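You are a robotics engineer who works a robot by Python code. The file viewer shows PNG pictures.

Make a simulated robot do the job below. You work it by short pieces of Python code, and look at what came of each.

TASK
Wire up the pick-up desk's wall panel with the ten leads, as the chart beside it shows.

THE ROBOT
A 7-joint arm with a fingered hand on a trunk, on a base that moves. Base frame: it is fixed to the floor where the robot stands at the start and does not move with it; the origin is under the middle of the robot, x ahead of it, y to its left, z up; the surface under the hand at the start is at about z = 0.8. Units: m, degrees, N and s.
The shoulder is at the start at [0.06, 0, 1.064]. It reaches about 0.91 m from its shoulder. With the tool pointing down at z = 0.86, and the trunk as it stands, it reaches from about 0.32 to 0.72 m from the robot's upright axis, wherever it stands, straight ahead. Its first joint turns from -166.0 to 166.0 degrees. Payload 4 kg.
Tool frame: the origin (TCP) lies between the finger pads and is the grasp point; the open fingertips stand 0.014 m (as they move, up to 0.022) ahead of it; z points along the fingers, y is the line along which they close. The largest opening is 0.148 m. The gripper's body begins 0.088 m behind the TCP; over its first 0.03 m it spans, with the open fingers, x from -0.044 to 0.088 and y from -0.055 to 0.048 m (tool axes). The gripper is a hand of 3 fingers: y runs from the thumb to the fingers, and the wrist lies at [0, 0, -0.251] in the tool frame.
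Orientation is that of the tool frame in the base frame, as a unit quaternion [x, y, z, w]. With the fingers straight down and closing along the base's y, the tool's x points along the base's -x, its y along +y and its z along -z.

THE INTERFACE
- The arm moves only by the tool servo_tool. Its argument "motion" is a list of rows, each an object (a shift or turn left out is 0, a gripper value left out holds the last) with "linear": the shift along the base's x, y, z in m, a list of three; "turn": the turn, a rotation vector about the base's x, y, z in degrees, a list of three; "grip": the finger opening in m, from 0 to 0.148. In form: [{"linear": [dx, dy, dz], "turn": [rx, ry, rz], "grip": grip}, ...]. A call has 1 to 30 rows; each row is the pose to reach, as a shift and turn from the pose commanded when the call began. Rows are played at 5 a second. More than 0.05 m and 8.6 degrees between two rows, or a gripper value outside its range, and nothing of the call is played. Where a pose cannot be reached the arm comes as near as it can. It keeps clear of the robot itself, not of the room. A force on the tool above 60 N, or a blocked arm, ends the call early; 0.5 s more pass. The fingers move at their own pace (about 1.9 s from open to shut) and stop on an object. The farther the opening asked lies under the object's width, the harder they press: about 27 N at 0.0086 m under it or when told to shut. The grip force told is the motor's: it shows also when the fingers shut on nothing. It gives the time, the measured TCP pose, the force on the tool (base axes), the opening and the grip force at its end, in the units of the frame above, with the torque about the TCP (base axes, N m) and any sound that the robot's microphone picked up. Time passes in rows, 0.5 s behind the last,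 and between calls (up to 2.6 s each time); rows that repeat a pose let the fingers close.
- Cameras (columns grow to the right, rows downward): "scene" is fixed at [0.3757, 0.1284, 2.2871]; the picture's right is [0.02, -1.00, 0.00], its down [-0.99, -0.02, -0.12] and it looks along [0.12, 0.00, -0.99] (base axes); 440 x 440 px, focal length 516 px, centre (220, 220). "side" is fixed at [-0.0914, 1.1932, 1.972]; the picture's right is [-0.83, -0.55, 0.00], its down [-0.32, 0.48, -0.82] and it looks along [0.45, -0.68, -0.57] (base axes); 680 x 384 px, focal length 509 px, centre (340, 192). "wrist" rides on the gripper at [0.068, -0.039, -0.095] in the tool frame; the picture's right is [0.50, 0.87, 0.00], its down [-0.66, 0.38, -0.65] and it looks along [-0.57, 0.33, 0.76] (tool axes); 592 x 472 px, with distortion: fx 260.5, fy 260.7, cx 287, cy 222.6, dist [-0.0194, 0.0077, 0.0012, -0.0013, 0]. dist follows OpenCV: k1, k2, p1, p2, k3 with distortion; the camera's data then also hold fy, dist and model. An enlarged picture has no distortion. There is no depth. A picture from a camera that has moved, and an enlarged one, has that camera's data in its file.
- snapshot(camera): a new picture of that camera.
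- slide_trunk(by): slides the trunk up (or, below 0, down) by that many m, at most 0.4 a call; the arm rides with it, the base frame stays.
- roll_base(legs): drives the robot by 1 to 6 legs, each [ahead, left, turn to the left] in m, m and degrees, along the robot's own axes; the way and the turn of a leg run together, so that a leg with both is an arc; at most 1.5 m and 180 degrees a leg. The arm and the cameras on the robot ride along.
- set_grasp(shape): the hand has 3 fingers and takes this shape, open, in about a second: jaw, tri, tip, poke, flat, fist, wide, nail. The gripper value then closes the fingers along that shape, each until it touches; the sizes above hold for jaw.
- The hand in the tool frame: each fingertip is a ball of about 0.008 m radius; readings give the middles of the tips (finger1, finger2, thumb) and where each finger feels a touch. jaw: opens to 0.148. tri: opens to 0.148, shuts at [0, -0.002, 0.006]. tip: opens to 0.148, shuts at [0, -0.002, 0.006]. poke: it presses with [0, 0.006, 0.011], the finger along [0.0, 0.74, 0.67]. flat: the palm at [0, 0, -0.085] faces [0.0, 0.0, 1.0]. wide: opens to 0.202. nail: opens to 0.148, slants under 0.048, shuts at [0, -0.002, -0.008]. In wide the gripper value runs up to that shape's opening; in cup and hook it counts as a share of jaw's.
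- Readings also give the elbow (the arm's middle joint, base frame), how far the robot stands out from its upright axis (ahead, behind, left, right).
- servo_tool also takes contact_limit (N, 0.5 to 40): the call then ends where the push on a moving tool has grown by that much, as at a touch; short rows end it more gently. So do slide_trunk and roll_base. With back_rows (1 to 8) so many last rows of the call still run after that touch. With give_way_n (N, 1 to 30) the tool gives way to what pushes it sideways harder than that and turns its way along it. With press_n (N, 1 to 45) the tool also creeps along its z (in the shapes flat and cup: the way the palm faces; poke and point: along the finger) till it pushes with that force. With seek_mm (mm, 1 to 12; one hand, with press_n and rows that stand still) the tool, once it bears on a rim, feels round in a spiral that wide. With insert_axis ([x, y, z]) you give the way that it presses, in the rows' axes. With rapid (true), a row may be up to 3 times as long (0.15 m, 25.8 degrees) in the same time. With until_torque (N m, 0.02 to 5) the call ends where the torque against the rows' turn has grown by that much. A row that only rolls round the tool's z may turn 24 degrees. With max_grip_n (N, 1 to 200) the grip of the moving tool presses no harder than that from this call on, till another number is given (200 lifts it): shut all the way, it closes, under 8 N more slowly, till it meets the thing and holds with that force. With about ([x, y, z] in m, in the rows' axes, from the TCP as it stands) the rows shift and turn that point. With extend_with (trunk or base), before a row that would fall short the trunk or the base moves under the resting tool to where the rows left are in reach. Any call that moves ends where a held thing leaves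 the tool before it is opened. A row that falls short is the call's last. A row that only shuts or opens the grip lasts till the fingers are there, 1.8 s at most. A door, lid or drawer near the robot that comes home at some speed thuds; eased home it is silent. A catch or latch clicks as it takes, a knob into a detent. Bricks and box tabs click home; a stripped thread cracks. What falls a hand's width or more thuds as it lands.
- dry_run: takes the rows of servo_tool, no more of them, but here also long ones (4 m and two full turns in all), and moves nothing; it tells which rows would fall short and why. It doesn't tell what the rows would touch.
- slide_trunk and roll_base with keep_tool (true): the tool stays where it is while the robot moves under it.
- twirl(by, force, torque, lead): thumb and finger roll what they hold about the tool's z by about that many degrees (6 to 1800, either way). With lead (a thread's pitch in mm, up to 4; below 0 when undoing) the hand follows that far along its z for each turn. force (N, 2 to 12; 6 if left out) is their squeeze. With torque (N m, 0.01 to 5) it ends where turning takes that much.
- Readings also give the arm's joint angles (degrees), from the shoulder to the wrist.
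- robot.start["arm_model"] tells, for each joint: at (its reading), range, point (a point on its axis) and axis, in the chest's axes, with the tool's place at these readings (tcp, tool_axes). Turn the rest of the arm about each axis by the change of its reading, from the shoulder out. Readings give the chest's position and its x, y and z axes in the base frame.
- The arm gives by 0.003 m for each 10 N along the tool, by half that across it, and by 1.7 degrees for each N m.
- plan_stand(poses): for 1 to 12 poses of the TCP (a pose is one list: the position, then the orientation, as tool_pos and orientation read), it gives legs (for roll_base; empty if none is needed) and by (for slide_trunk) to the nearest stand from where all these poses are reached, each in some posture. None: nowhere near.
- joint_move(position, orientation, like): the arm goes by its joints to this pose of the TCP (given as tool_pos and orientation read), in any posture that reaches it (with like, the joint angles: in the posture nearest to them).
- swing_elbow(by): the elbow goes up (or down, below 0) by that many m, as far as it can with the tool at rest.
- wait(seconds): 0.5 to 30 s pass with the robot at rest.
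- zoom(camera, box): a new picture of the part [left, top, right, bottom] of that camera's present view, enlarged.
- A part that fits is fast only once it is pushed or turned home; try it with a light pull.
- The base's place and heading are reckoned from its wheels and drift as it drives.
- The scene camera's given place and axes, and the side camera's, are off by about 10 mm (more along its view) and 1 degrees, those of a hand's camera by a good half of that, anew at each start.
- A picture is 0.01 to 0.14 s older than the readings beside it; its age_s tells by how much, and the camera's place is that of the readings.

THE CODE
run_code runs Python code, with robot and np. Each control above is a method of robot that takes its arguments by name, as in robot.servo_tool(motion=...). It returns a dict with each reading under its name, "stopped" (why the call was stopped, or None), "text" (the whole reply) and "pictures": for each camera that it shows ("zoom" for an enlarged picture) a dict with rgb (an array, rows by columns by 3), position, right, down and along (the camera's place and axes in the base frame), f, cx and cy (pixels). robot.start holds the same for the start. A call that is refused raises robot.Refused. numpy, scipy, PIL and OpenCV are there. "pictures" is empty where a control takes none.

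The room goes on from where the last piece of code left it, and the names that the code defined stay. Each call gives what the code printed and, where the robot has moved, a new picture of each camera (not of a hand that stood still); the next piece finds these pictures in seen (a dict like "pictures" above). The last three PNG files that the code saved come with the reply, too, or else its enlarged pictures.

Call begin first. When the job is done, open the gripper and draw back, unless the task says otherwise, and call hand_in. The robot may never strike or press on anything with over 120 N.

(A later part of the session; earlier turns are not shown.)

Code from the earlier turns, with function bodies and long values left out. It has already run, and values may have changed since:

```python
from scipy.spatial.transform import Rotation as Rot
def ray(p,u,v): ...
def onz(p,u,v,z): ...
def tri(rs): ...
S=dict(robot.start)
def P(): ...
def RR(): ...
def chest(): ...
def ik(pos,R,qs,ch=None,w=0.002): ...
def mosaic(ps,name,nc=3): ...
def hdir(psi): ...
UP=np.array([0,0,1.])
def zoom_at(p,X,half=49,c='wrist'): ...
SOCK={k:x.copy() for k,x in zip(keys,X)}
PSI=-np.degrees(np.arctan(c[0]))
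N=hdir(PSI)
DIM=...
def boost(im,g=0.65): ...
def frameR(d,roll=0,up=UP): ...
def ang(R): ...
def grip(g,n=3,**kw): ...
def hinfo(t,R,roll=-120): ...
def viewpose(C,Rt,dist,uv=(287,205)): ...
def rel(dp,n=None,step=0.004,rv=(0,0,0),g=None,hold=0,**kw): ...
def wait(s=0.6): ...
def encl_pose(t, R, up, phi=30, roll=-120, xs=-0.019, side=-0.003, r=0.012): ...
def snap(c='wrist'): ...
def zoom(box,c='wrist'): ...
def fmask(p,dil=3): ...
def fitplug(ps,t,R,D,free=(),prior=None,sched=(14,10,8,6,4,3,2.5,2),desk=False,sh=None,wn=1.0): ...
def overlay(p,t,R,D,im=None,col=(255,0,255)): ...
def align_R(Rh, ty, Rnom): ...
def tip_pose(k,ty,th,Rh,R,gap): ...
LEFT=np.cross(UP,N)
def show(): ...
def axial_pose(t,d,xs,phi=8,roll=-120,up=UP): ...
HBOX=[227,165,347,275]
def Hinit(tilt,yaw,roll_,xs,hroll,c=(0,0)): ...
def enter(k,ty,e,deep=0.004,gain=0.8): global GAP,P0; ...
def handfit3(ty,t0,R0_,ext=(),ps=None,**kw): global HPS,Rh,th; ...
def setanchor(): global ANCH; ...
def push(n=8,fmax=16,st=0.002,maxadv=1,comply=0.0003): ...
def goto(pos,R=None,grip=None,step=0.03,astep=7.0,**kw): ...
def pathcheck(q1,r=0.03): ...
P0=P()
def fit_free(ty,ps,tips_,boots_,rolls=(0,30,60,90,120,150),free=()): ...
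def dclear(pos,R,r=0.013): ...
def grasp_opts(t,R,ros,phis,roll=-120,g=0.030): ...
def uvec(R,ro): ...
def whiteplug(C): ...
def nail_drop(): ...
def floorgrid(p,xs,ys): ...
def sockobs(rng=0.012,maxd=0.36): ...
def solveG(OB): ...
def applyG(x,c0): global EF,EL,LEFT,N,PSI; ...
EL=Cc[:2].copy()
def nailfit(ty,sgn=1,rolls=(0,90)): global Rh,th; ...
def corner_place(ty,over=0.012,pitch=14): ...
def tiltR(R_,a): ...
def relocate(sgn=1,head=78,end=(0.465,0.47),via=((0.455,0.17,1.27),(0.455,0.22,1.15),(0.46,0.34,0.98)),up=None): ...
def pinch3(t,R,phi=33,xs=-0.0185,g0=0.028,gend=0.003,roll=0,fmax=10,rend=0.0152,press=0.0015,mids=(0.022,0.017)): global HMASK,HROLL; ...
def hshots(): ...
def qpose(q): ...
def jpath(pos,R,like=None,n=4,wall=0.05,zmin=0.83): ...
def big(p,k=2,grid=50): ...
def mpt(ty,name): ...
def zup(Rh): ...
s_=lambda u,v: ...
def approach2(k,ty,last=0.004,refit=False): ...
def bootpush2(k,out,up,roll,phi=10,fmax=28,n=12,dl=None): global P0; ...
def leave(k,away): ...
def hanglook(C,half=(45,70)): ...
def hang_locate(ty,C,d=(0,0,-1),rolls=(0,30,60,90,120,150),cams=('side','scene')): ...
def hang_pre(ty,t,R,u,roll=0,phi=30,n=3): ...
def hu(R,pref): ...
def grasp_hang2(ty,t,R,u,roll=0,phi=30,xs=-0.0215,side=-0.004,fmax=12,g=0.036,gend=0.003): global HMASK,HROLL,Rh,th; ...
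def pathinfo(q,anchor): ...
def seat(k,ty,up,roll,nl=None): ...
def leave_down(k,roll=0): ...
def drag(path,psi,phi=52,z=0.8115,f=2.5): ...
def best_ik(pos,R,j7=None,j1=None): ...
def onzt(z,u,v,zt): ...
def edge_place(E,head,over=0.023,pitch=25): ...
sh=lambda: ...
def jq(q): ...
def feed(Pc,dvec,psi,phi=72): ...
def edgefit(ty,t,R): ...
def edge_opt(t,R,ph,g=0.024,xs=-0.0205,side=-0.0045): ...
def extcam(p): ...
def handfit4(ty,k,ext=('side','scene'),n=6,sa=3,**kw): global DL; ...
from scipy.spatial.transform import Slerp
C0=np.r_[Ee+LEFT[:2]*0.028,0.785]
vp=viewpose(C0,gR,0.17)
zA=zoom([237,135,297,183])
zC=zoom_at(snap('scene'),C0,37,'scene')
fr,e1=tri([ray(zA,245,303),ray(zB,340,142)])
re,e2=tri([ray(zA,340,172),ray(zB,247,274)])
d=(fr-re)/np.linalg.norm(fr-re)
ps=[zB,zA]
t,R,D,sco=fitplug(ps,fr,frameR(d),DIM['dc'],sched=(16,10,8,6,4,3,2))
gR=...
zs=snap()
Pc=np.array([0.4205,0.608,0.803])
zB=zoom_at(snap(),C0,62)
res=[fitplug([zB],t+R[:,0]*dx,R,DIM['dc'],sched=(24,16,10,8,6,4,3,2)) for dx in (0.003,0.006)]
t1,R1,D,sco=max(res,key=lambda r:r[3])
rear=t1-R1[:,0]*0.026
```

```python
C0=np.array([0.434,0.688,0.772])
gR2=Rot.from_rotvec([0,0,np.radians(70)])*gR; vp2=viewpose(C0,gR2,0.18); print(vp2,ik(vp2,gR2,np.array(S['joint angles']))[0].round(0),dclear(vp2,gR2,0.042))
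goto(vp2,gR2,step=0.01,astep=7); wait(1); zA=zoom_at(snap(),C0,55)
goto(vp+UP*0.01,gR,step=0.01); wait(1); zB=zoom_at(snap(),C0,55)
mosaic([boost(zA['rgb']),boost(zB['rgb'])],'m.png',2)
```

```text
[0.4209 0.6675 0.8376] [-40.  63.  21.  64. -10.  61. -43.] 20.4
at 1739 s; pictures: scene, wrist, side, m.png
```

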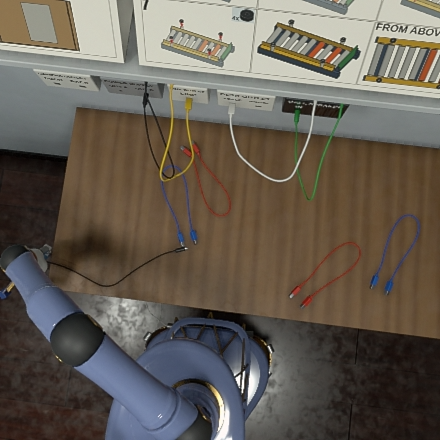

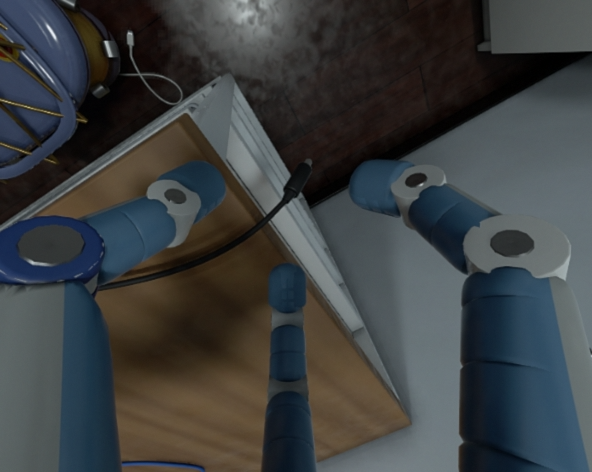

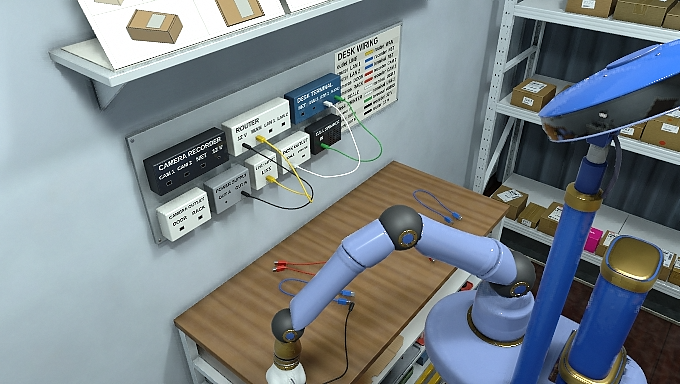

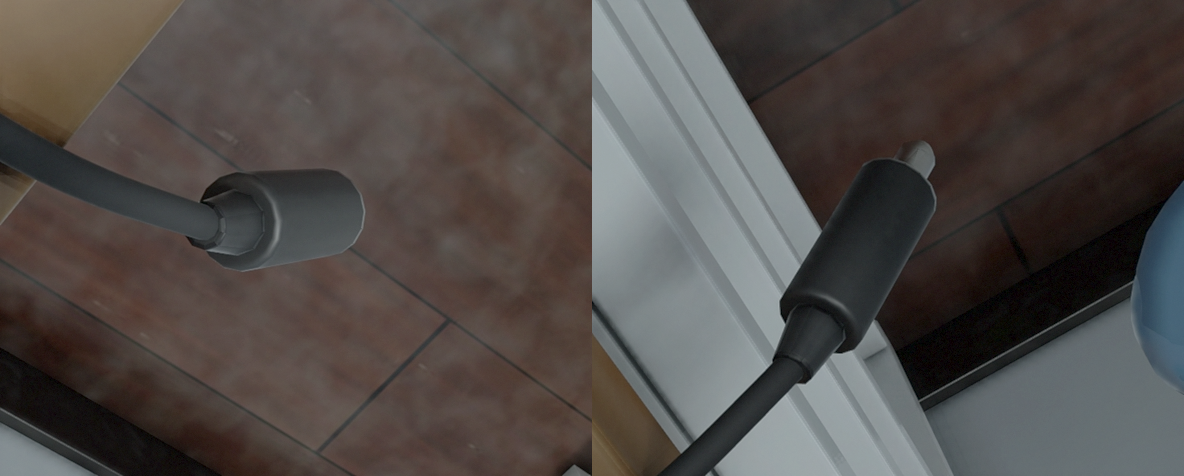

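```python
def fit2(ty,zA,zB,fa,fb,ra,rb,rolls=(0,)):
    fr,e1=tri([ray(zA,*fa),ray(zB,*fb)]); re,e2=tri([ray(zA,*ra),ray(zB,*rb)]); print(fr,re,np.round(e1+e2,4),round(np.linalg.norm(fr-re),4))
    d=(fr-re)/np.linalg.norm(fr-re); ps=[zB,zA]
    for p in ps: p['mask']=fmask(p)
    res=[]
    for ro in rolls:
        t,R,D,sco=fitplug(ps,(fr+re)/2+d*0.013,frameR(d,ro),DIM[ty],sched=(16,10,8,6,4,3,2)); res.append((sco,t,R,[p['SH'].copy() for p in ps]))
    sco,t,R,SH=max(res,key=lambda r:r[0]); rear=t-R[:,0]*0.026
    for p,s_ in zip(ps,SH): p['SH']=s_
    print('fit',t,ang(R),round(sco,2),'rear out %.1f z %.4f'%((rear[:2]-EL)@LEFT[:2]*1000,rear[2]),ps[1]['SH'])
    return t,R,[overlay(p,t,R,DIM[ty]) for p in ps]
t,R,ims=fit2('dc',zA,zB,(330,210),(306,187),(240,222),(228,318)); mosaic(ims,'m.png',2)
for ph in (25,30,35,41,45): 
    b=edge_opt(t,R,ph); gp,gR_=encl_pose(t,R,uvec(R,b[1]),ph,-120,xs=-0.0205,side=-0.0045); q,e,a=ik(gp,gR_,np.array(S['joint angles'])); print(ph,b,q.round(0),round(e,4))
```

```text
[0.4312 0.6928 0.7653] [0.4312 0.6759 0.7835] [0.0004 0.0004 0.0001 0.0001] 0.0248
fit [0.4328 0.6924 0.7632] [ 86.3 -50.1  -4.6] 0.64 rear out 27.3 z 0.7831 [-0.0008  0.0002]
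25 (-4.1, 3) [-44.  60.  11.  81.   4.  29.  16.] 0.0
30 (-1.4, 3) [-48.  62.   7.  76.   2.  36.  20.] 0.0
35 (1.1, 3) [-51.  64.   5.  70.   0.  44.  23.] 0.0
41 (4.3, 3) [-54.  68.   2.  61.  -2.  53.  26.] 0.0
45 (6.3, 3) [-56.  71.   1.  55.  -3.  60.  28.] 0.0
at 1739 s; pictures: m.png
```

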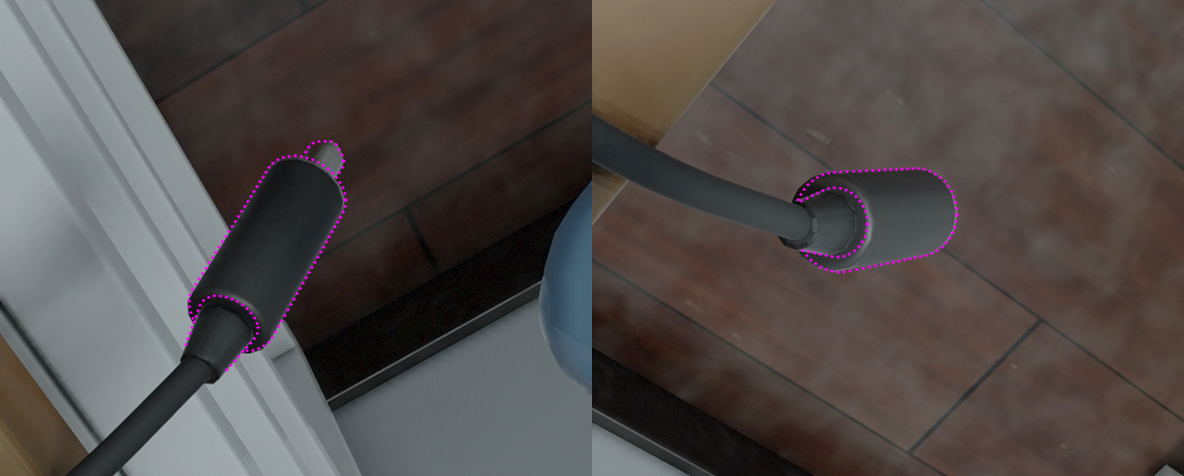

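```python
u=uvec(R,3); gp,gR_=encl_pose(t,R,u,37,-120,xs=-0.0205,side=-0.0045)
goto(gp+u*0.045+UP*0.015,gR_,step=0.008,grip=0.025); grip(0.025,3)
ims=grasp_hang2('dc',t,R,u,roll=-120,phi=37,xs=-0.0205,side=-0.0045,fmax=10,g=0.025,gend=0.004); mosaic(ims,'m.png',3)
```

```text
t 1750.9 pos [0.4328, 0.6811, 0.7812] F(n,l,u) [ 0.3 -0.2  0.1] gap 0.0112 gf 10.1 r [10.5 12.6 11.9] touch XXX
nominal front(fwd,left,up) [19.63 -0.01 10.42] yaw,tilt,roll [ 0.5 37.  -7.9]
t 1753.9 pos [0.4328, 0.6811, 0.7812] F(n,l,u) [-0.1 -0.1 -0.1] gap 0.0107 gf 9.7 r [10.5 12.4 11.9] touch XXX
at 1754 s; pictures: scene, wrist, side, m.png
```

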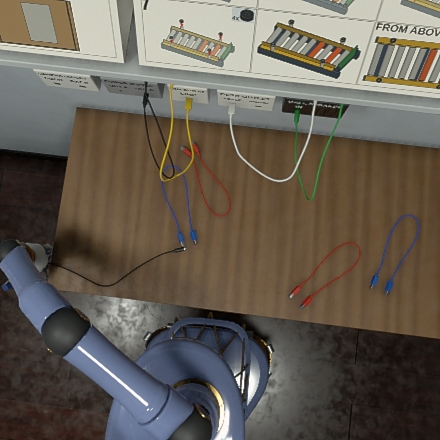

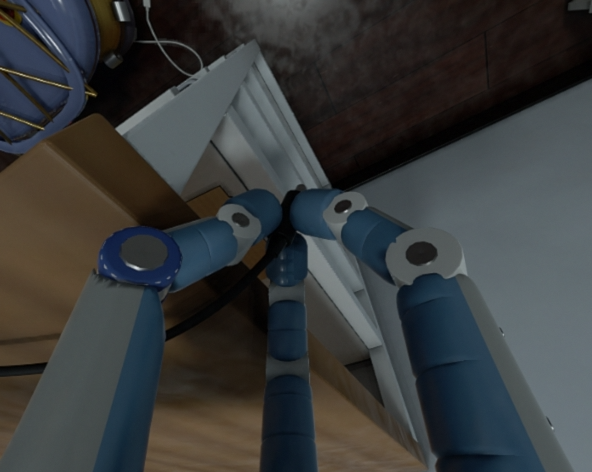

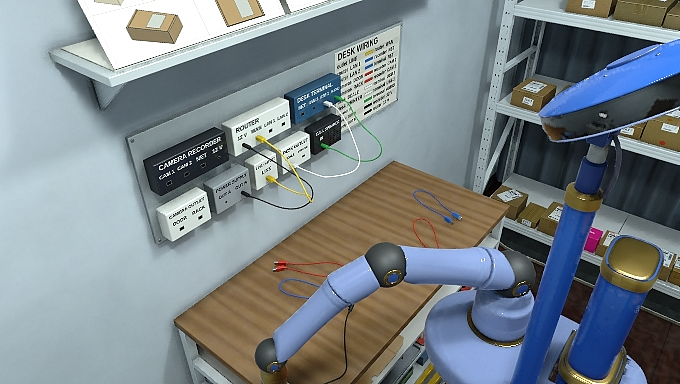

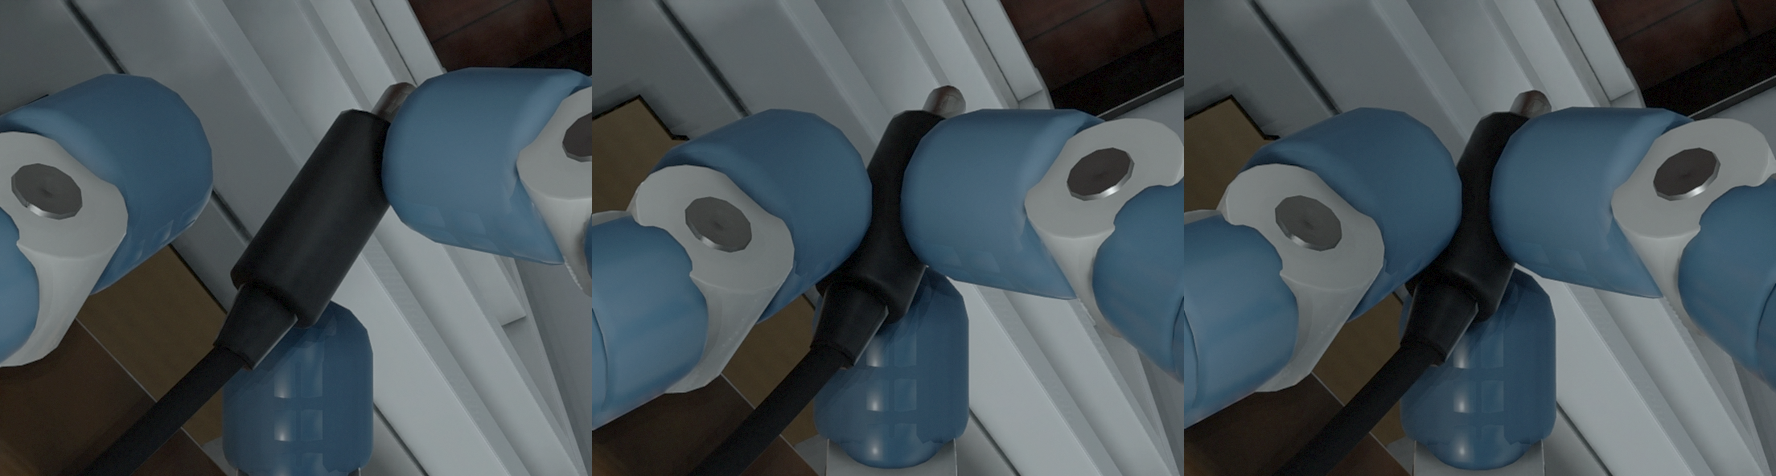

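```python
rel(LEFT*0.006+UP*0.02,step=0.004); rel(UP*0.06,step=0.012); goto(np.array([0.44,0.62,1.0]),RR(),step=0.014); show()
k='R12'; th,Rh=Hinit(30,0,0,-0.0165,-120,c=(0,-0.001))
Rn=axial_pose(SOCK[k],N,0,30,-120,LEFT)[1]; Ri=align_R(Rh,'dc',Rn); pp=tip_pose(k,'dc',th,Rh,Ri,0.13)+LEFT*0.04
q,e,a_=best_ik(pp,Ri); print(pp,q.round(0),e,pathcheck(q),pathinfo(q,SOCK[k]),S['joint angles'])
```

```text
t 1760.0 pos [0.4402, 0.6203, 1.0004] F(n,l,u) [-0.6  0.4 -1. ] gap 0.0112 gf 9.3 r [11.5 12.4 11.6] touch XXX
[0.6569 0.445  1.2797] [-48.  37.   0.  74.  86. -80. -99.] 6.584675640258372e-06 (0.112, 0.985) ([0.52, 0.521, 0.485, 0.413, 0.311, 0.205, 0.166], [[0.44, 0.62, 1.0], [0.49, 0.72, 1.04], [0.57, 0.77, 1.11], [0.64, 0.75, 1.19], [0.69, 0.67, 1.25], [0.7, 0.56, 1.28], [0.66, 0.44, 1.28]]) [-46.5, 38.1, 4.6, 76.8, 0.3, 63.9, 20.5]
at 1760 s; pictures: scene, wrist, side
```

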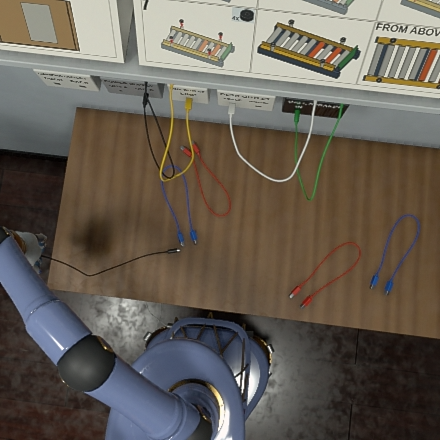

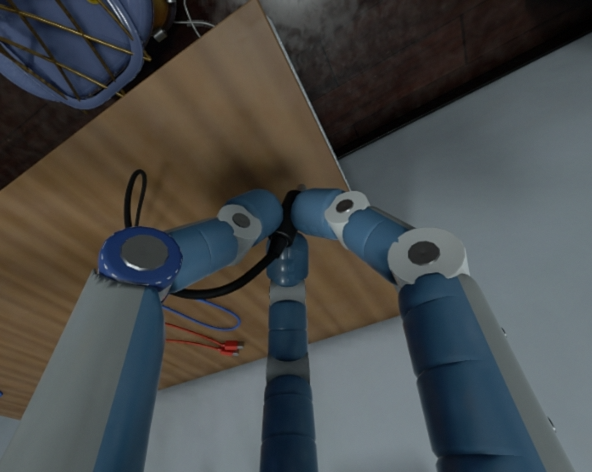

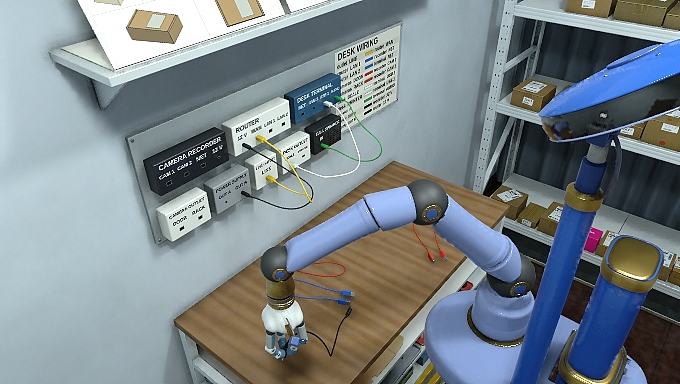

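```python
def cart_check(pp,Ri,n=7,q=None,p0=None,R0=None):
    q=np.array(S['joint angles']) if q is None else q; p0=P() if p0 is None else p0; R0=RR() if R0 is None else R0; sl=Slerp([0,1],Rot.concatenate([R0,Ri]))
    for f in np.linspace(0,1,n):
        p_=p0+(pp-p0)*f; q,e,a_=ik(p_,sl(f),q); print(q.round(0),round(e,4),'w',(p_-sl(f).apply([0,0,0.251])).round(2),'c',(p_+sl(f).apply([0.068,-0.039,-0.095])).round(2))
    return q
sl=Slerp([0,1],Rot.concatenate([RR(),Ri])); pm=np.array([0.54,0.53,1.27]); Rm=sl(0.5)
q=cart_check(pm,Rm,4); q=cart_check(pp,Ri,5,q,pm,Rm)
```

```text
[-47.  38.   5.  77.   0.  64.  21.] 0.0 w [0.45 0.61 1.25] c [0.38 0.66 1.1 ]
[-53.  30.  -2.  75. -12.  68.  29.] 0.0 w [0.42 0.6  1.33] c [0.39 0.65 1.17]
[-58.  27.  -7.  69. -24.  74.  35.] 0.0 w [0.39 0.61 1.4 ] c [0.42 0.63 1.23]
[-62.  26. -12.  61. -37.  79.  37.] 0.0 w [0.38 0.61 1.45] c [0.45 0.61 1.29]
[-62.  26. -12.  61. -37.  79.  37.] 0.0 w [0.38 0.61 1.45] c [0.45 0.61 1.29]
[-65.  27. -17.  68. -48.  74.  47.] 0.0 w [0.39 0.61 1.41] c [0.48 0.59 1.27]
[-67.  29. -22.  72. -59.  69.  57.] 0.0 w [0.4  0.61 1.37] c [0.52 0.58 1.25]
[-68.  34. -27.  74. -69.  67.  69.] 0.0 w [0.42 0.6  1.33] c [0.56 0.56 1.23]
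[-67.  40. -32.  74. -77.  67.  80.] 0.0 w [0.46 0.6  1.28] c [0.6  0.53 1.21]
at 1760 s; pictures: none, as the robot has not moved
```

```python
goto(pm,Rm,step=0.012,astep=4); wait(1); goto(pp,Ri,step=0.008,astep=4); wait(2); show(); print(S['joint angles'])
HMASK=None; ims=handfit3('dc',th,Rh,ext=('side','scene'),n=10); mosaic(ims,'m.png',3)
```

```text
t 1773.1 pos [0.6564, 0.4463, 1.2809] F(n,l,u) [-0.2 -0.1 -0.2] gap 0.0116 gf 10.0 r [10.6 13.  11.2] touch XXX
[-68.1, 40.7, -34.0, 73.4, -75.2, 66.3, 79.0]
    front(fwd,left,up) [23.85 -1.56  3.39] yaw,tilt,roll [ -1.   18.9 -19.4] 0.55 [array([-1. , -0.2]), array([-0.3, -0. ])]
    front(fwd,left,up) [20.59  0.13  4.32] yaw,tilt,roll [-2.1 19.1 10.8] 0.44 [array([-1.1,  3.1]), array([-1.1, -5.6])]
    front(fwd,left,up) [22.34 -2.73  6.19] yaw,tilt,roll [-1.9 27.6  2.2] 0.31 [array([-0.6, -1.3]), array([-3. , -0.9])]
at 1773 s; pictures: scene, wrist, side, m.png
```

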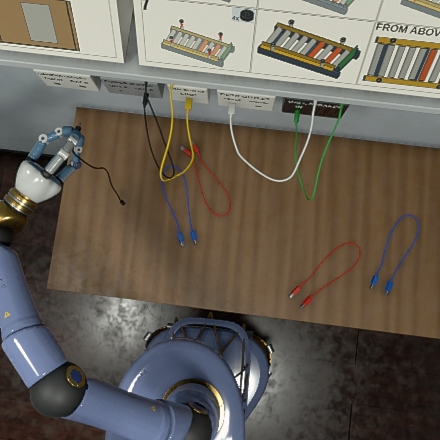

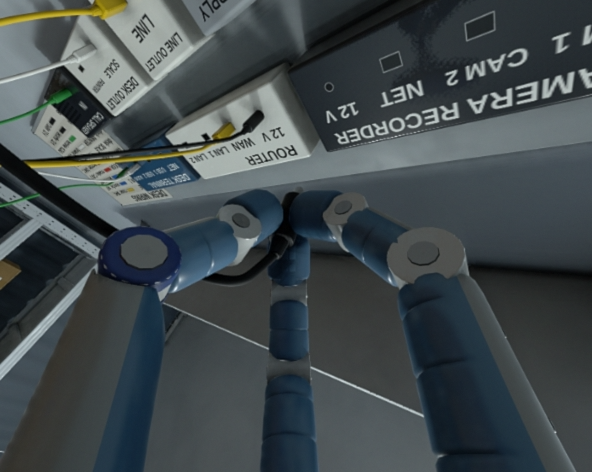

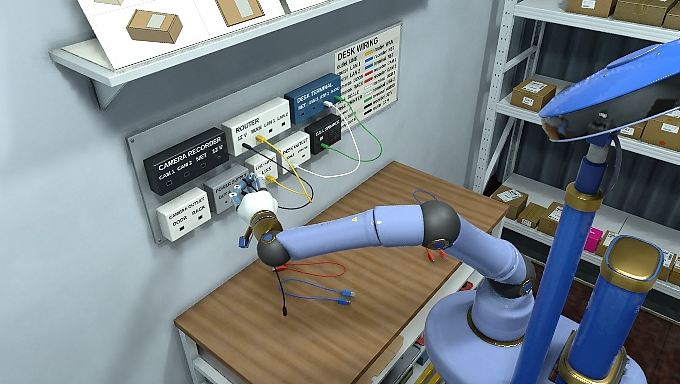

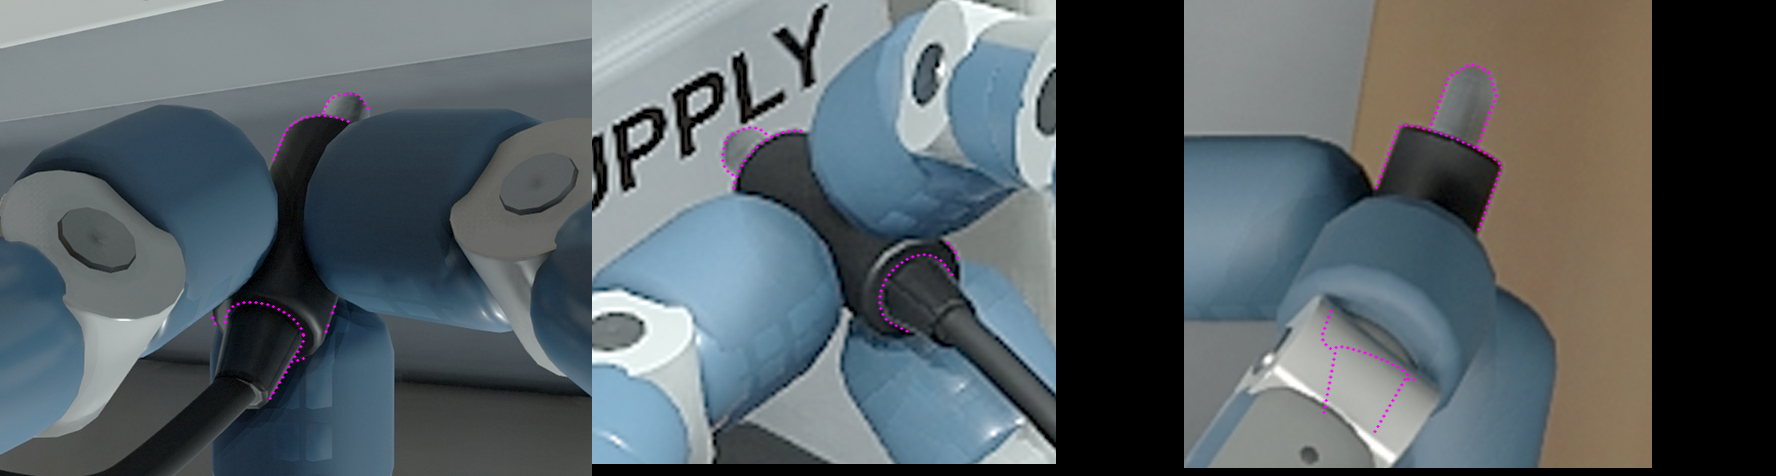

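```python
setanchor()
Ri=align_R(Rh,'dc',RR()); goto(tip_pose(k,'dc',th,Rh,Ri,0.07),Ri,step=0.008,astep=3); wait(1)
ims0=handfit4('dc',k); setanchor()
e,ims=approach2(k,'dc'); show(); mosaic(ims0+ims,'m.png',3)
```

```text
DL [-0.2 -1.  -0.7] ['R12', 'RNET', 'CAM2', 'LAN1']
    front(fwd,left,up) [23.91 -1.48  3.16] yaw,tilt,roll [-1.1 18.  -3.1] 0.5 [array([ 0., -0.]), array([0.9, 0.3])]
    front(fwd,left,up) [23.89 -1.5   3.17] yaw,tilt,roll [ -1.2  18.1 -28.6] 0.49 [array([ 0., -0.]), array([0.9, 0.3])]
    front(fwd,left,up) [23.9  -1.5   3.17] yaw,tilt,roll [ -1.2  18.1 -28.8] 0.49 [array([ 0. , -0.1]), array([0.9, 0.3])]
R12: cam [ 0.3 -0.2  0. ] ['RNET'] 1.00 | err n,l,u [16.23  1.03  1.25] | plug ypr [  0.1  -0.  -93.6] | fit 0.00 front(fwd,left,up) [23.91 -1.48  3.16] yaw,tilt,roll [-1.1 18.  -3.1] gap 0.0118
R12: cam [-1.1 -0.5 -0.1] ['RNET'] 0.76 | err n,l,u [ 4.07 -0.98  0.26] | plug ypr [  0.1  -0.  -93.7] | fit 0.00 front(fwd,left,up) [23.91 -1.48  3.16] yaw,tilt,roll [-1.1 18.  -3.1] gap 0.0118
t 1785.2 pos [0.7731, 0.3914, 1.279] F(n,l,u) [ 0.3  0.2 -0.4] gap 0.0118 gf 9.6 r [ 9.5 13.  12.3] touch XXX
at 1785 s; pictures: scene, wrist, side, m.png
```

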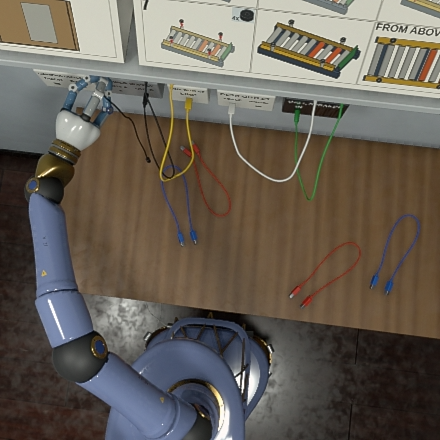

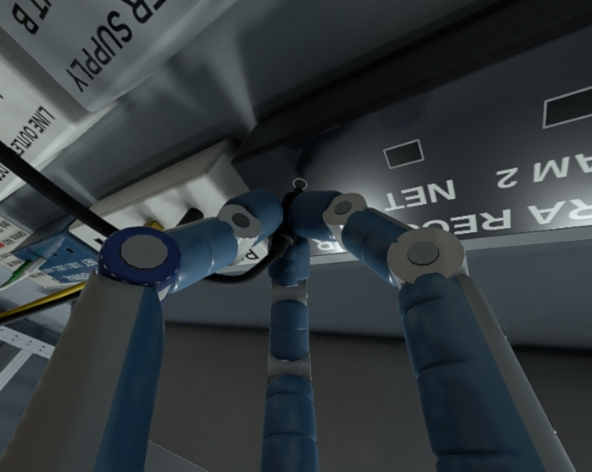

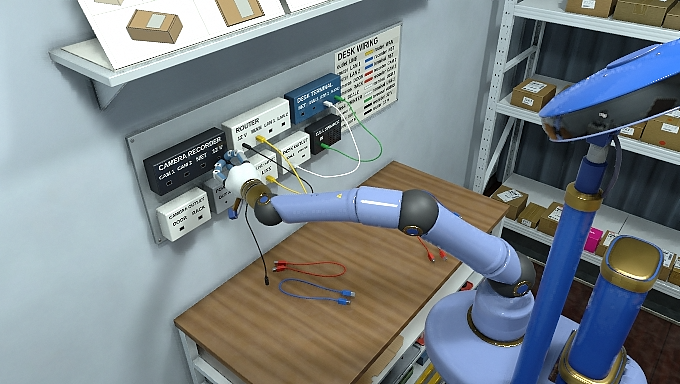

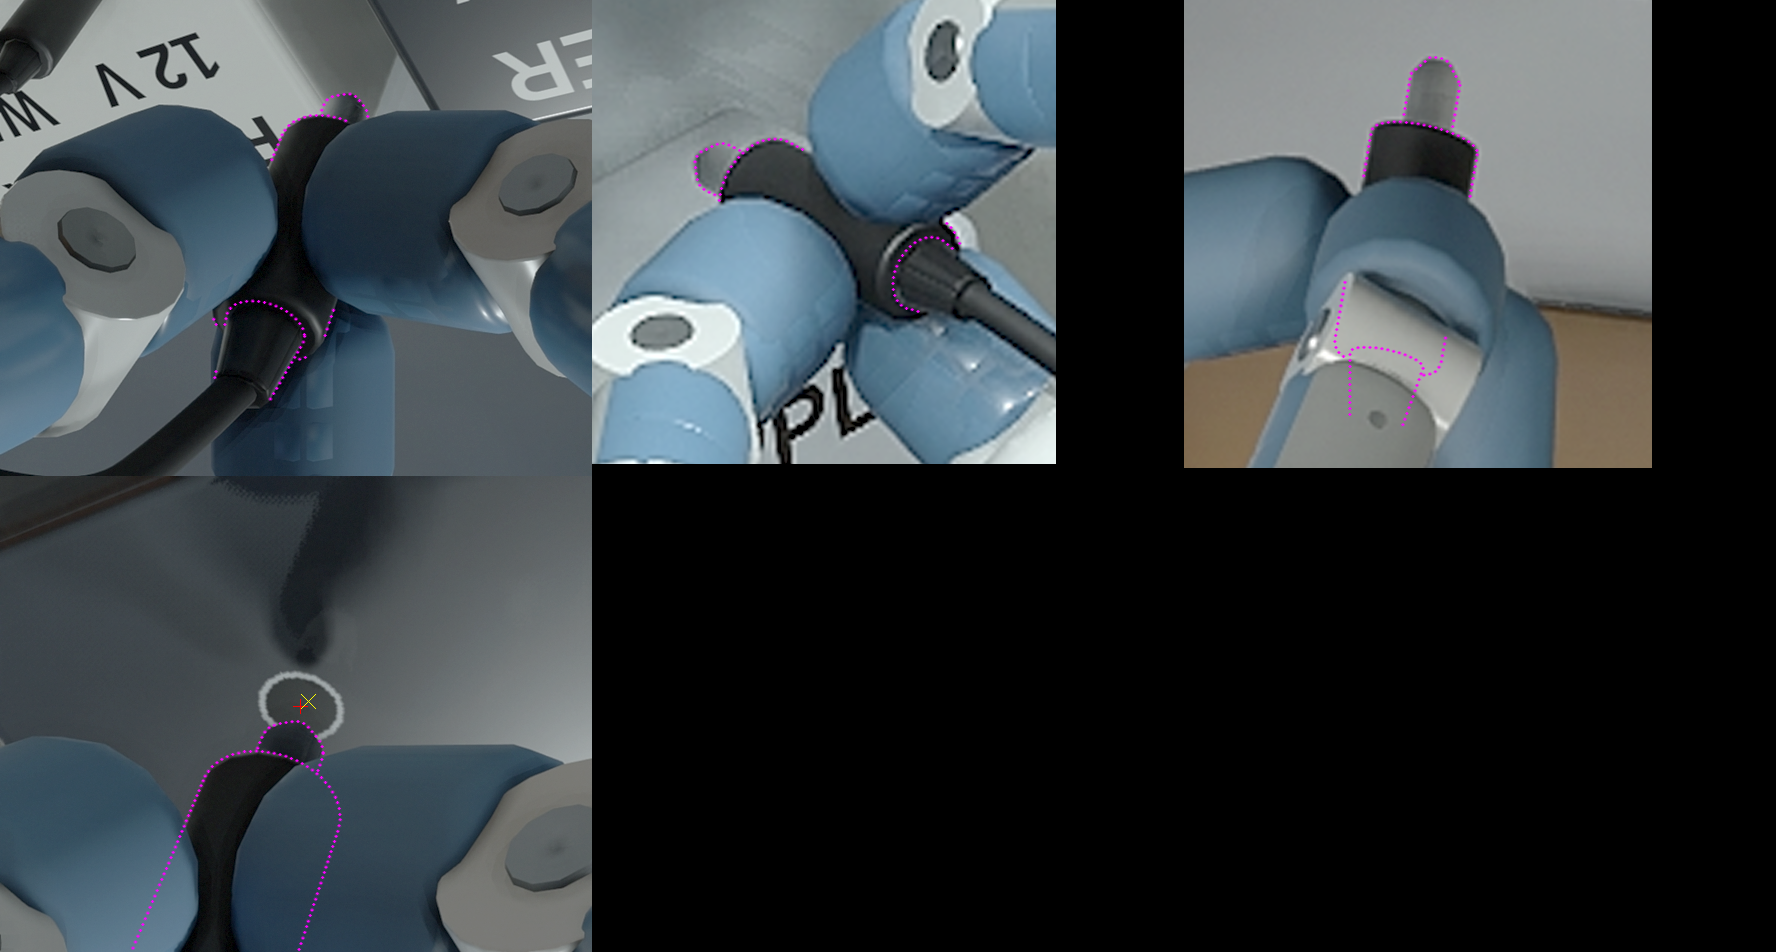

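```python
ok=enter(k,'dc',e,gain=0.7)
if ok or (P()-P0)@N>0.002: got=push(8,fmax=14,st=0.002,maxadv=0.0135); print(got); show()
z=zoom(HBOX)
```

```text
t 1789.5 pos [0.7796, 0.3903, 1.2811] F(n,l,u) [-1.3  0.2 -0.9] gap 0.0119 gf 10.0 r [ 9.5 13.  12.3] touch XXX
adv 3.1 STOP
    adv 4.0 [-4.4  0.2 -0.8] gap 0.012  
    adv 5.2 [-5.4 -0.  -1.9] gap 0.0121  
    adv 5.7 [-7.9  0.  -1.1] gap 0.0125  
    adv 7.7 [-10.    0.2  -0.7] gap 0.0124  
    adv 8.9 [-12.3   0.   -1. ] gap 0.0128  
    adv 9.9 [-9.2  0.4 -0.2] gap 0.0128 SNAP 
    adv 12.9 [-11.7  -0.3  -0.4] gap 0.0128  
    adv 13.9 [-13.4  -0.5  -1.1] gap 0.0131  
True
t 1799.0 pos [0.7905, 0.39, 1.2794] F(n,l,u) [-13.4  -0.5  -1.1] gap 0.0131 gf 9.7 r [ 7.8 13.7 12.1] touch XXX
at 1799 s; pictures: scene, wrist, side, 2600_zoom.png
```

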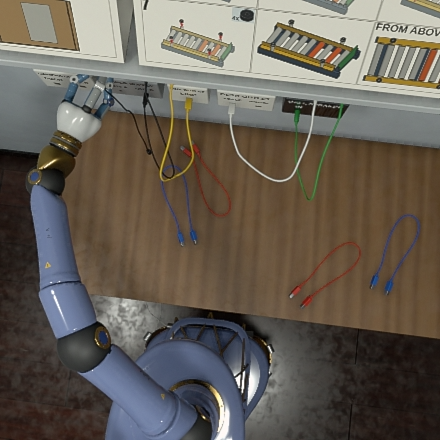

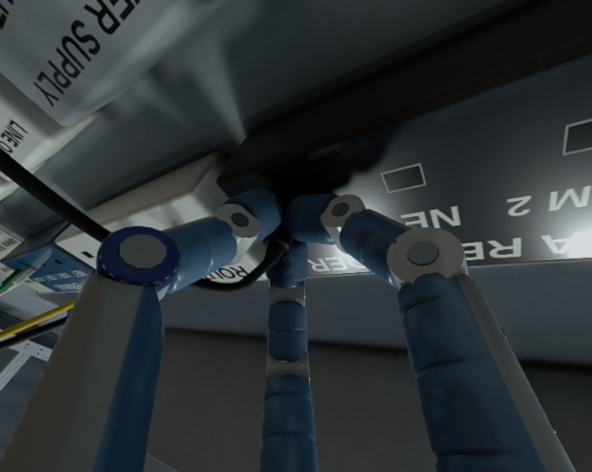

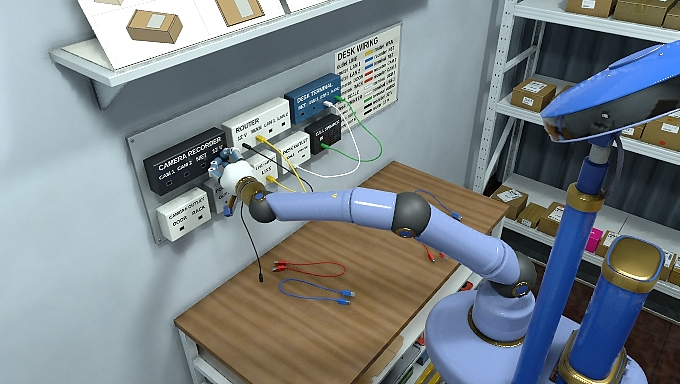

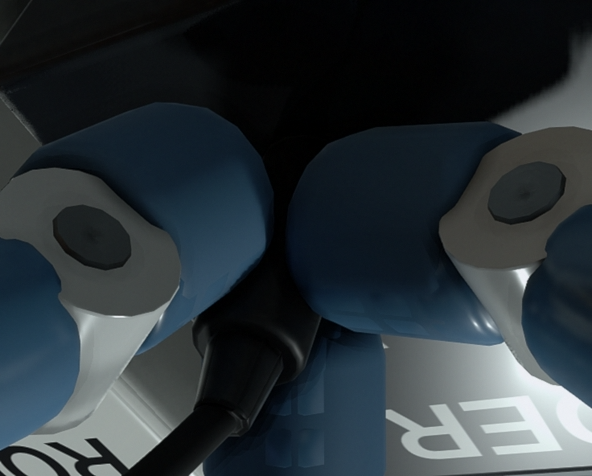

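```python
leave('R12',LEFT); wait(4)
a,b=hanglook(np.array([0.74,0.36,0.855])); mosaic([a,b],'m.png',2)
```

```text
t 1808.2 pos [0.7006, 0.4974, 1.2771] F(n,l,u) [0.1 0.2 0. ] gap 0.0591 gf 0.1 r [39.7 36.9 38.5] touch ---
at 1812 s; pictures: scene, wrist, side, m.png
```

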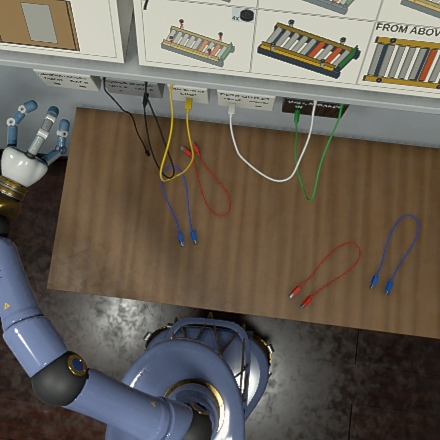

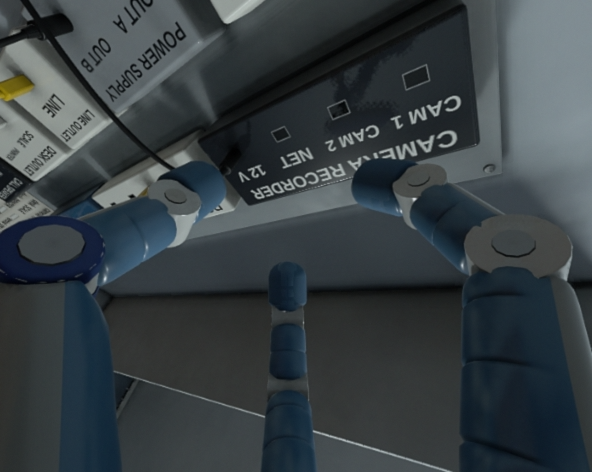

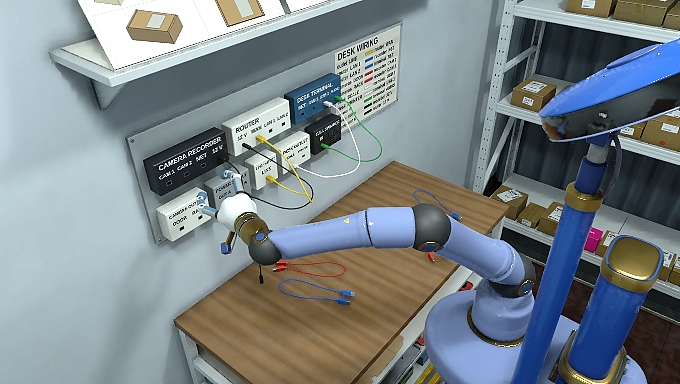

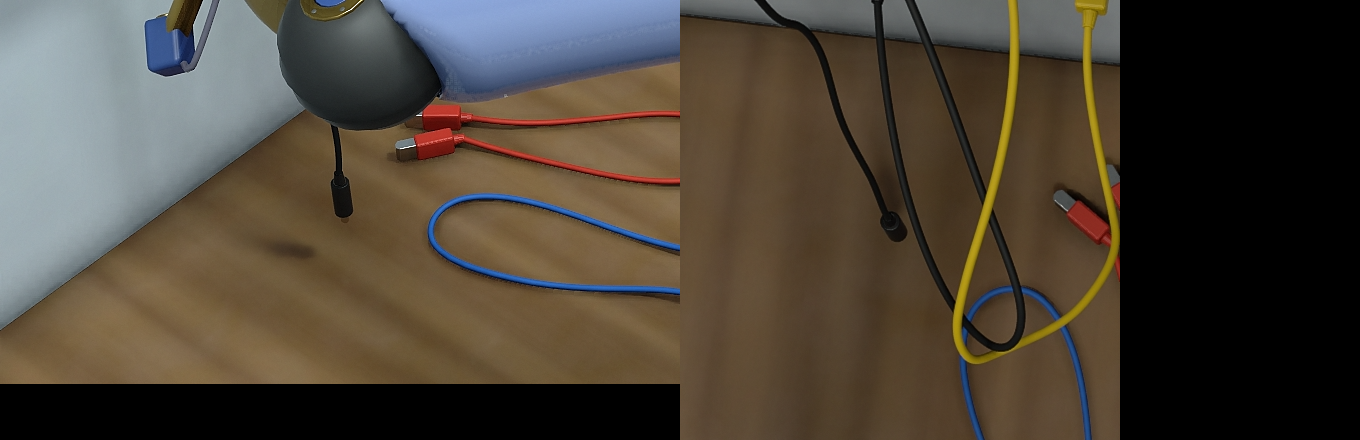

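```python
C,er=tri([ray(a,342,197),ray(b,213,226)]); print(C,er)
t,R,ims=hang_locate('dc',C); mosaic(ims,'m.png',2)
for hd in (125,135,145,155):
    u=hdir(PSI+hd); gp,gR=encl_pose(t,R,u,32,-120,xs=-0.0225,side=-0.005)
    q,e,a_=best_ik(gp,gR); w=gp-gR.apply([0,0,0.251]); cam=gp+gR.apply([0.068,-0.039,-0.095])
    print(hd,q.round(0),round(e,4),round(a_,1),'wrist',w.round(3),'cam',cam.round(3),np.linalg.norm(w-[0.05,0.23,chest()[0][2]]).round(3))
```

```text
[0.7345 0.3641 0.8559] [np.float64(0.0003758723401200084), np.float64(0.00037587234012007324)]
hang [0.7347 0.3637 0.8431] [ 0.002 -0.012 -1.   ] wide normal heading [(0.43, -101)] [array([0.2, 0. ])]
125 [-29.  87. -10.  13. -23.  78. -30.] 0.0032 1.2 wrist [0.671 0.486 1.078] cam [0.634 0.409 0.926] 0.673
135 [-28.  75.  -0.  37. -35.  63. -31.] 0.0 0.0 wrist [0.651 0.474 1.078] cam [0.628 0.391 0.926] 0.649
145 [-28.  68.  -3.  51. -35.  51. -36.] 0.0 0.0 wrist [0.634 0.458 1.078] cam [0.625 0.372 0.926] 0.627
155 [-28.  64.  -4.  60. -35.  41. -43.] 0.0 0.0 wrist [0.619 0.439 1.078] cam [0.625 0.353 0.926] 0.607
at 1812 s; pictures: m.png
```

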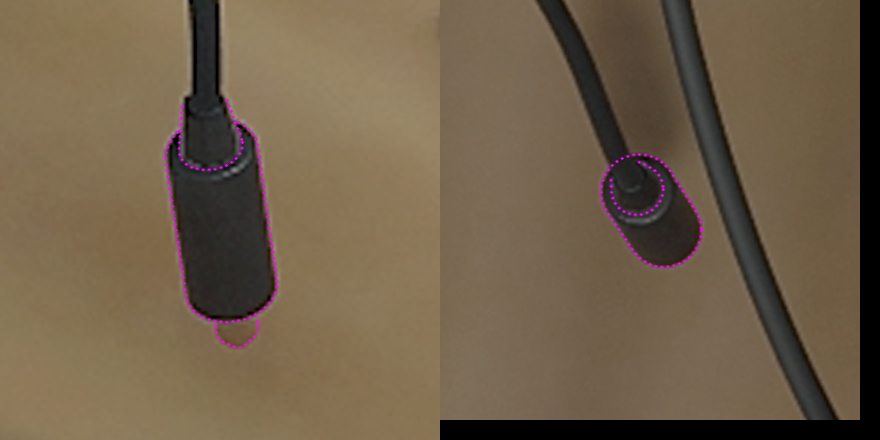

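```python
u=hdir(PSI+145); gp,gR=encl_pose(t,R,u,32,-120,xs=-0.0225,side=-0.005); pre=gp+u*0.105+UP*0.06
q,e,a_=best_ik(pre,gR); print(q.round(0),e,pathcheck(q),pathinfo(q,SOCK['R12']))
t1,R1,ims=hang_pre('dc',t,R,u,-120,phi=32,n=4); show(); mosaic(ims,'m.png',2)
```

```text
[-37.  54.  -2.  68. -38.  54. -26.] 1.7049552955035746e-05 (0.084, 0.897) ([0.16, 0.157, 0.186, 0.233, 0.286, 0.339, 0.39], [[0.7, 0.5, 1.28], [0.71, 0.48, 1.21], [0.71, 0.46, 1.15], [0.7, 0.45, 1.08], [0.69, 0.44, 1.03], [0.68, 0.44, 0.97], [0.65, 0.44, 0.93]])
jpath [-37.2, 54.1, -1.5, 68.4, -37.8, 53.8, -25.6] 0.084 0.897
moved [ 0.4  0.3 -0.1] [ 0.058 -0.019 -0.998] -75 0.46 [ 0.0002 -0.0007]
t 1820.8 pos [0.6919, 0.4026, 0.8762] F(n,l,u) [-0.2  0.1  0.4] gap 0.0498 gf 0.0 r [32.7 32.4 33. ] touch ---
at 1821 s; pictures: scene, wrist, side, m.png
```

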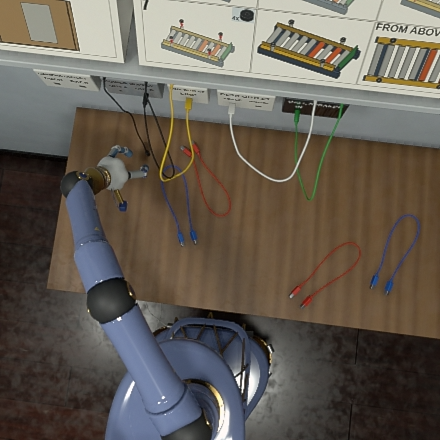

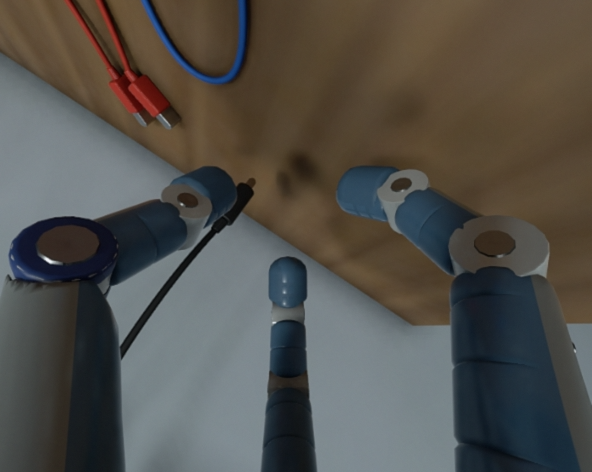

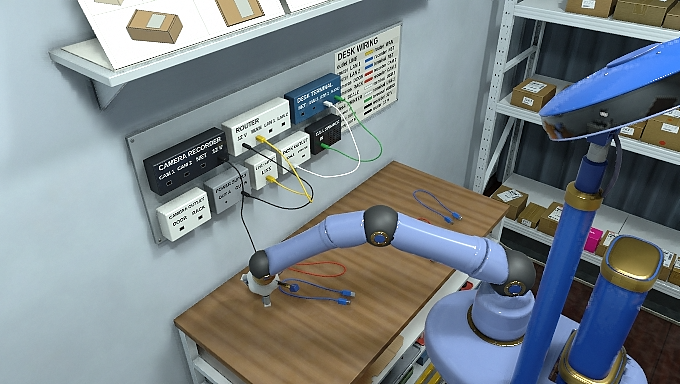

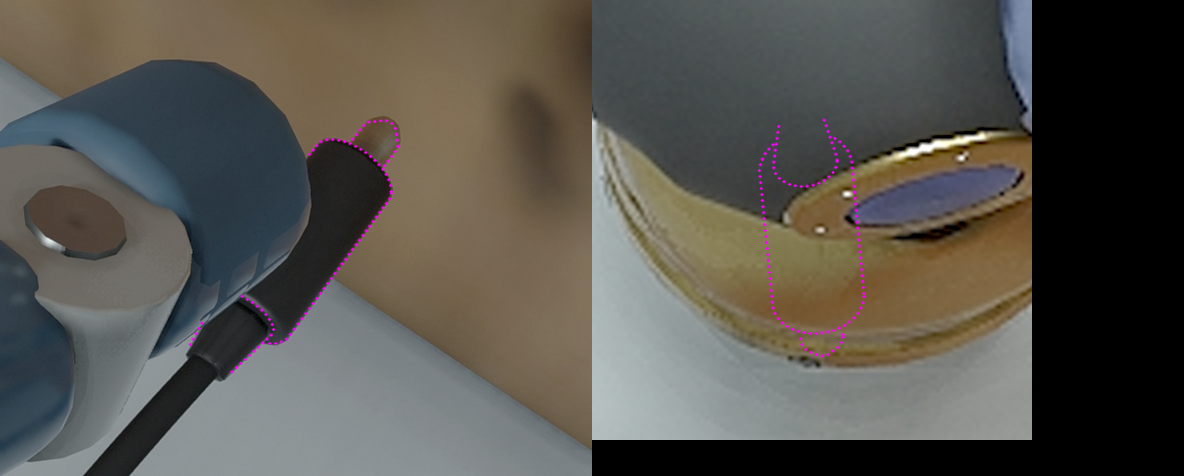

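```python
ims=grasp_hang2('dc',t,R,u,-120,phi=32,xs=-0.0225,side=-0.004,fmax=10,g=0.034,gend=0.004)
assert 0.009<S['finger_gap']<0.014
goto(P()+UP*0.09+LEFT*0.05-N*0.04,RR(),step=0.012); show()
k='OUTA'; th,Rh=Hinit(15,-2,0,-0.0175,-120,c=(-0.001,-0.002)); print(hinfo(th,Rh,-120))
Rn=axial_pose(SOCK[k],N,0,22,-120,LEFT)[1]; Ri=Rn; pp=tip_pose(k,'dc',th,Rh,Ri,0.07)+LEFT*0.04
goto(pp,Ri,step=0.012,astep=4); wait(1.5); show(); print(S['joint angles'])
ims2=handfit3('dc',th,Rh,ext=('side','scene'),n=8); mosaic(ims+ims2,'m.png',3)
```

```text
t 1829.5 pos [0.732, 0.3653, 0.8668] F(n,l,u) [ 0.2 -0.2 -0.2] gap 0.0117 gf 9.5 r [11.5 11.2 11.7] touch XXX
nominal front(fwd,left,up) [21.54 -0.38 10.99] yaw,tilt,roll [  -0.3   32.1 -120.1]
t 1832.5 pos [0.732, 0.3653, 0.8668] F(n,l,u) [-0.1  0.   0.1] gap 0.0121 gf 10.3 r [11.5 11.2 11.7] touch XXX
t 1835.0 pos [0.6984, 0.4201, 0.957] F(n,l,u) [ 0.1  0.1 -0.1] gap 0.0121 gf 10.1 r [11.5 11.2 11.7] touch XXX
front(fwd,left,up) [21.89 -1.59  2.53] yaw,tilt,roll [-2. 15.  0.]
t 1841.9 pos [0.7157, 0.4438, 1.1334] F(n,l,u) [-0. -0. -0.] gap 0.0119 gf 10.2 r [11.5 11.2 11.7] touch XXX
[-74.8, 66.2, -59.6, 77.6, -61.5, 39.4, 95.9]
    front(fwd,left,up) [22.93  0.22  1.6 ] yaw,tilt,roll [ -0.2  10.8 -10.3] 0.49 [array([ 0.3, -0.5]), array([0.4, 0.5])]
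    front(fwd,left,up) [22.9   0.25  1.6 ] yaw,tilt,roll [ -0.2  10.7 -26.9] 0.48 [array([ 0.3, -0.5]), array([0.4, 0.5])]
    front(fwd,left,up) [23.08  0.14  1.58] yaw,tilt,roll [  0.6  11.4 -46.9] 0.44 [array([ 0.2, -0.6]), array([0.5, 0.3])]
at 1842 s; pictures: scene, wrist, side, m.png
```

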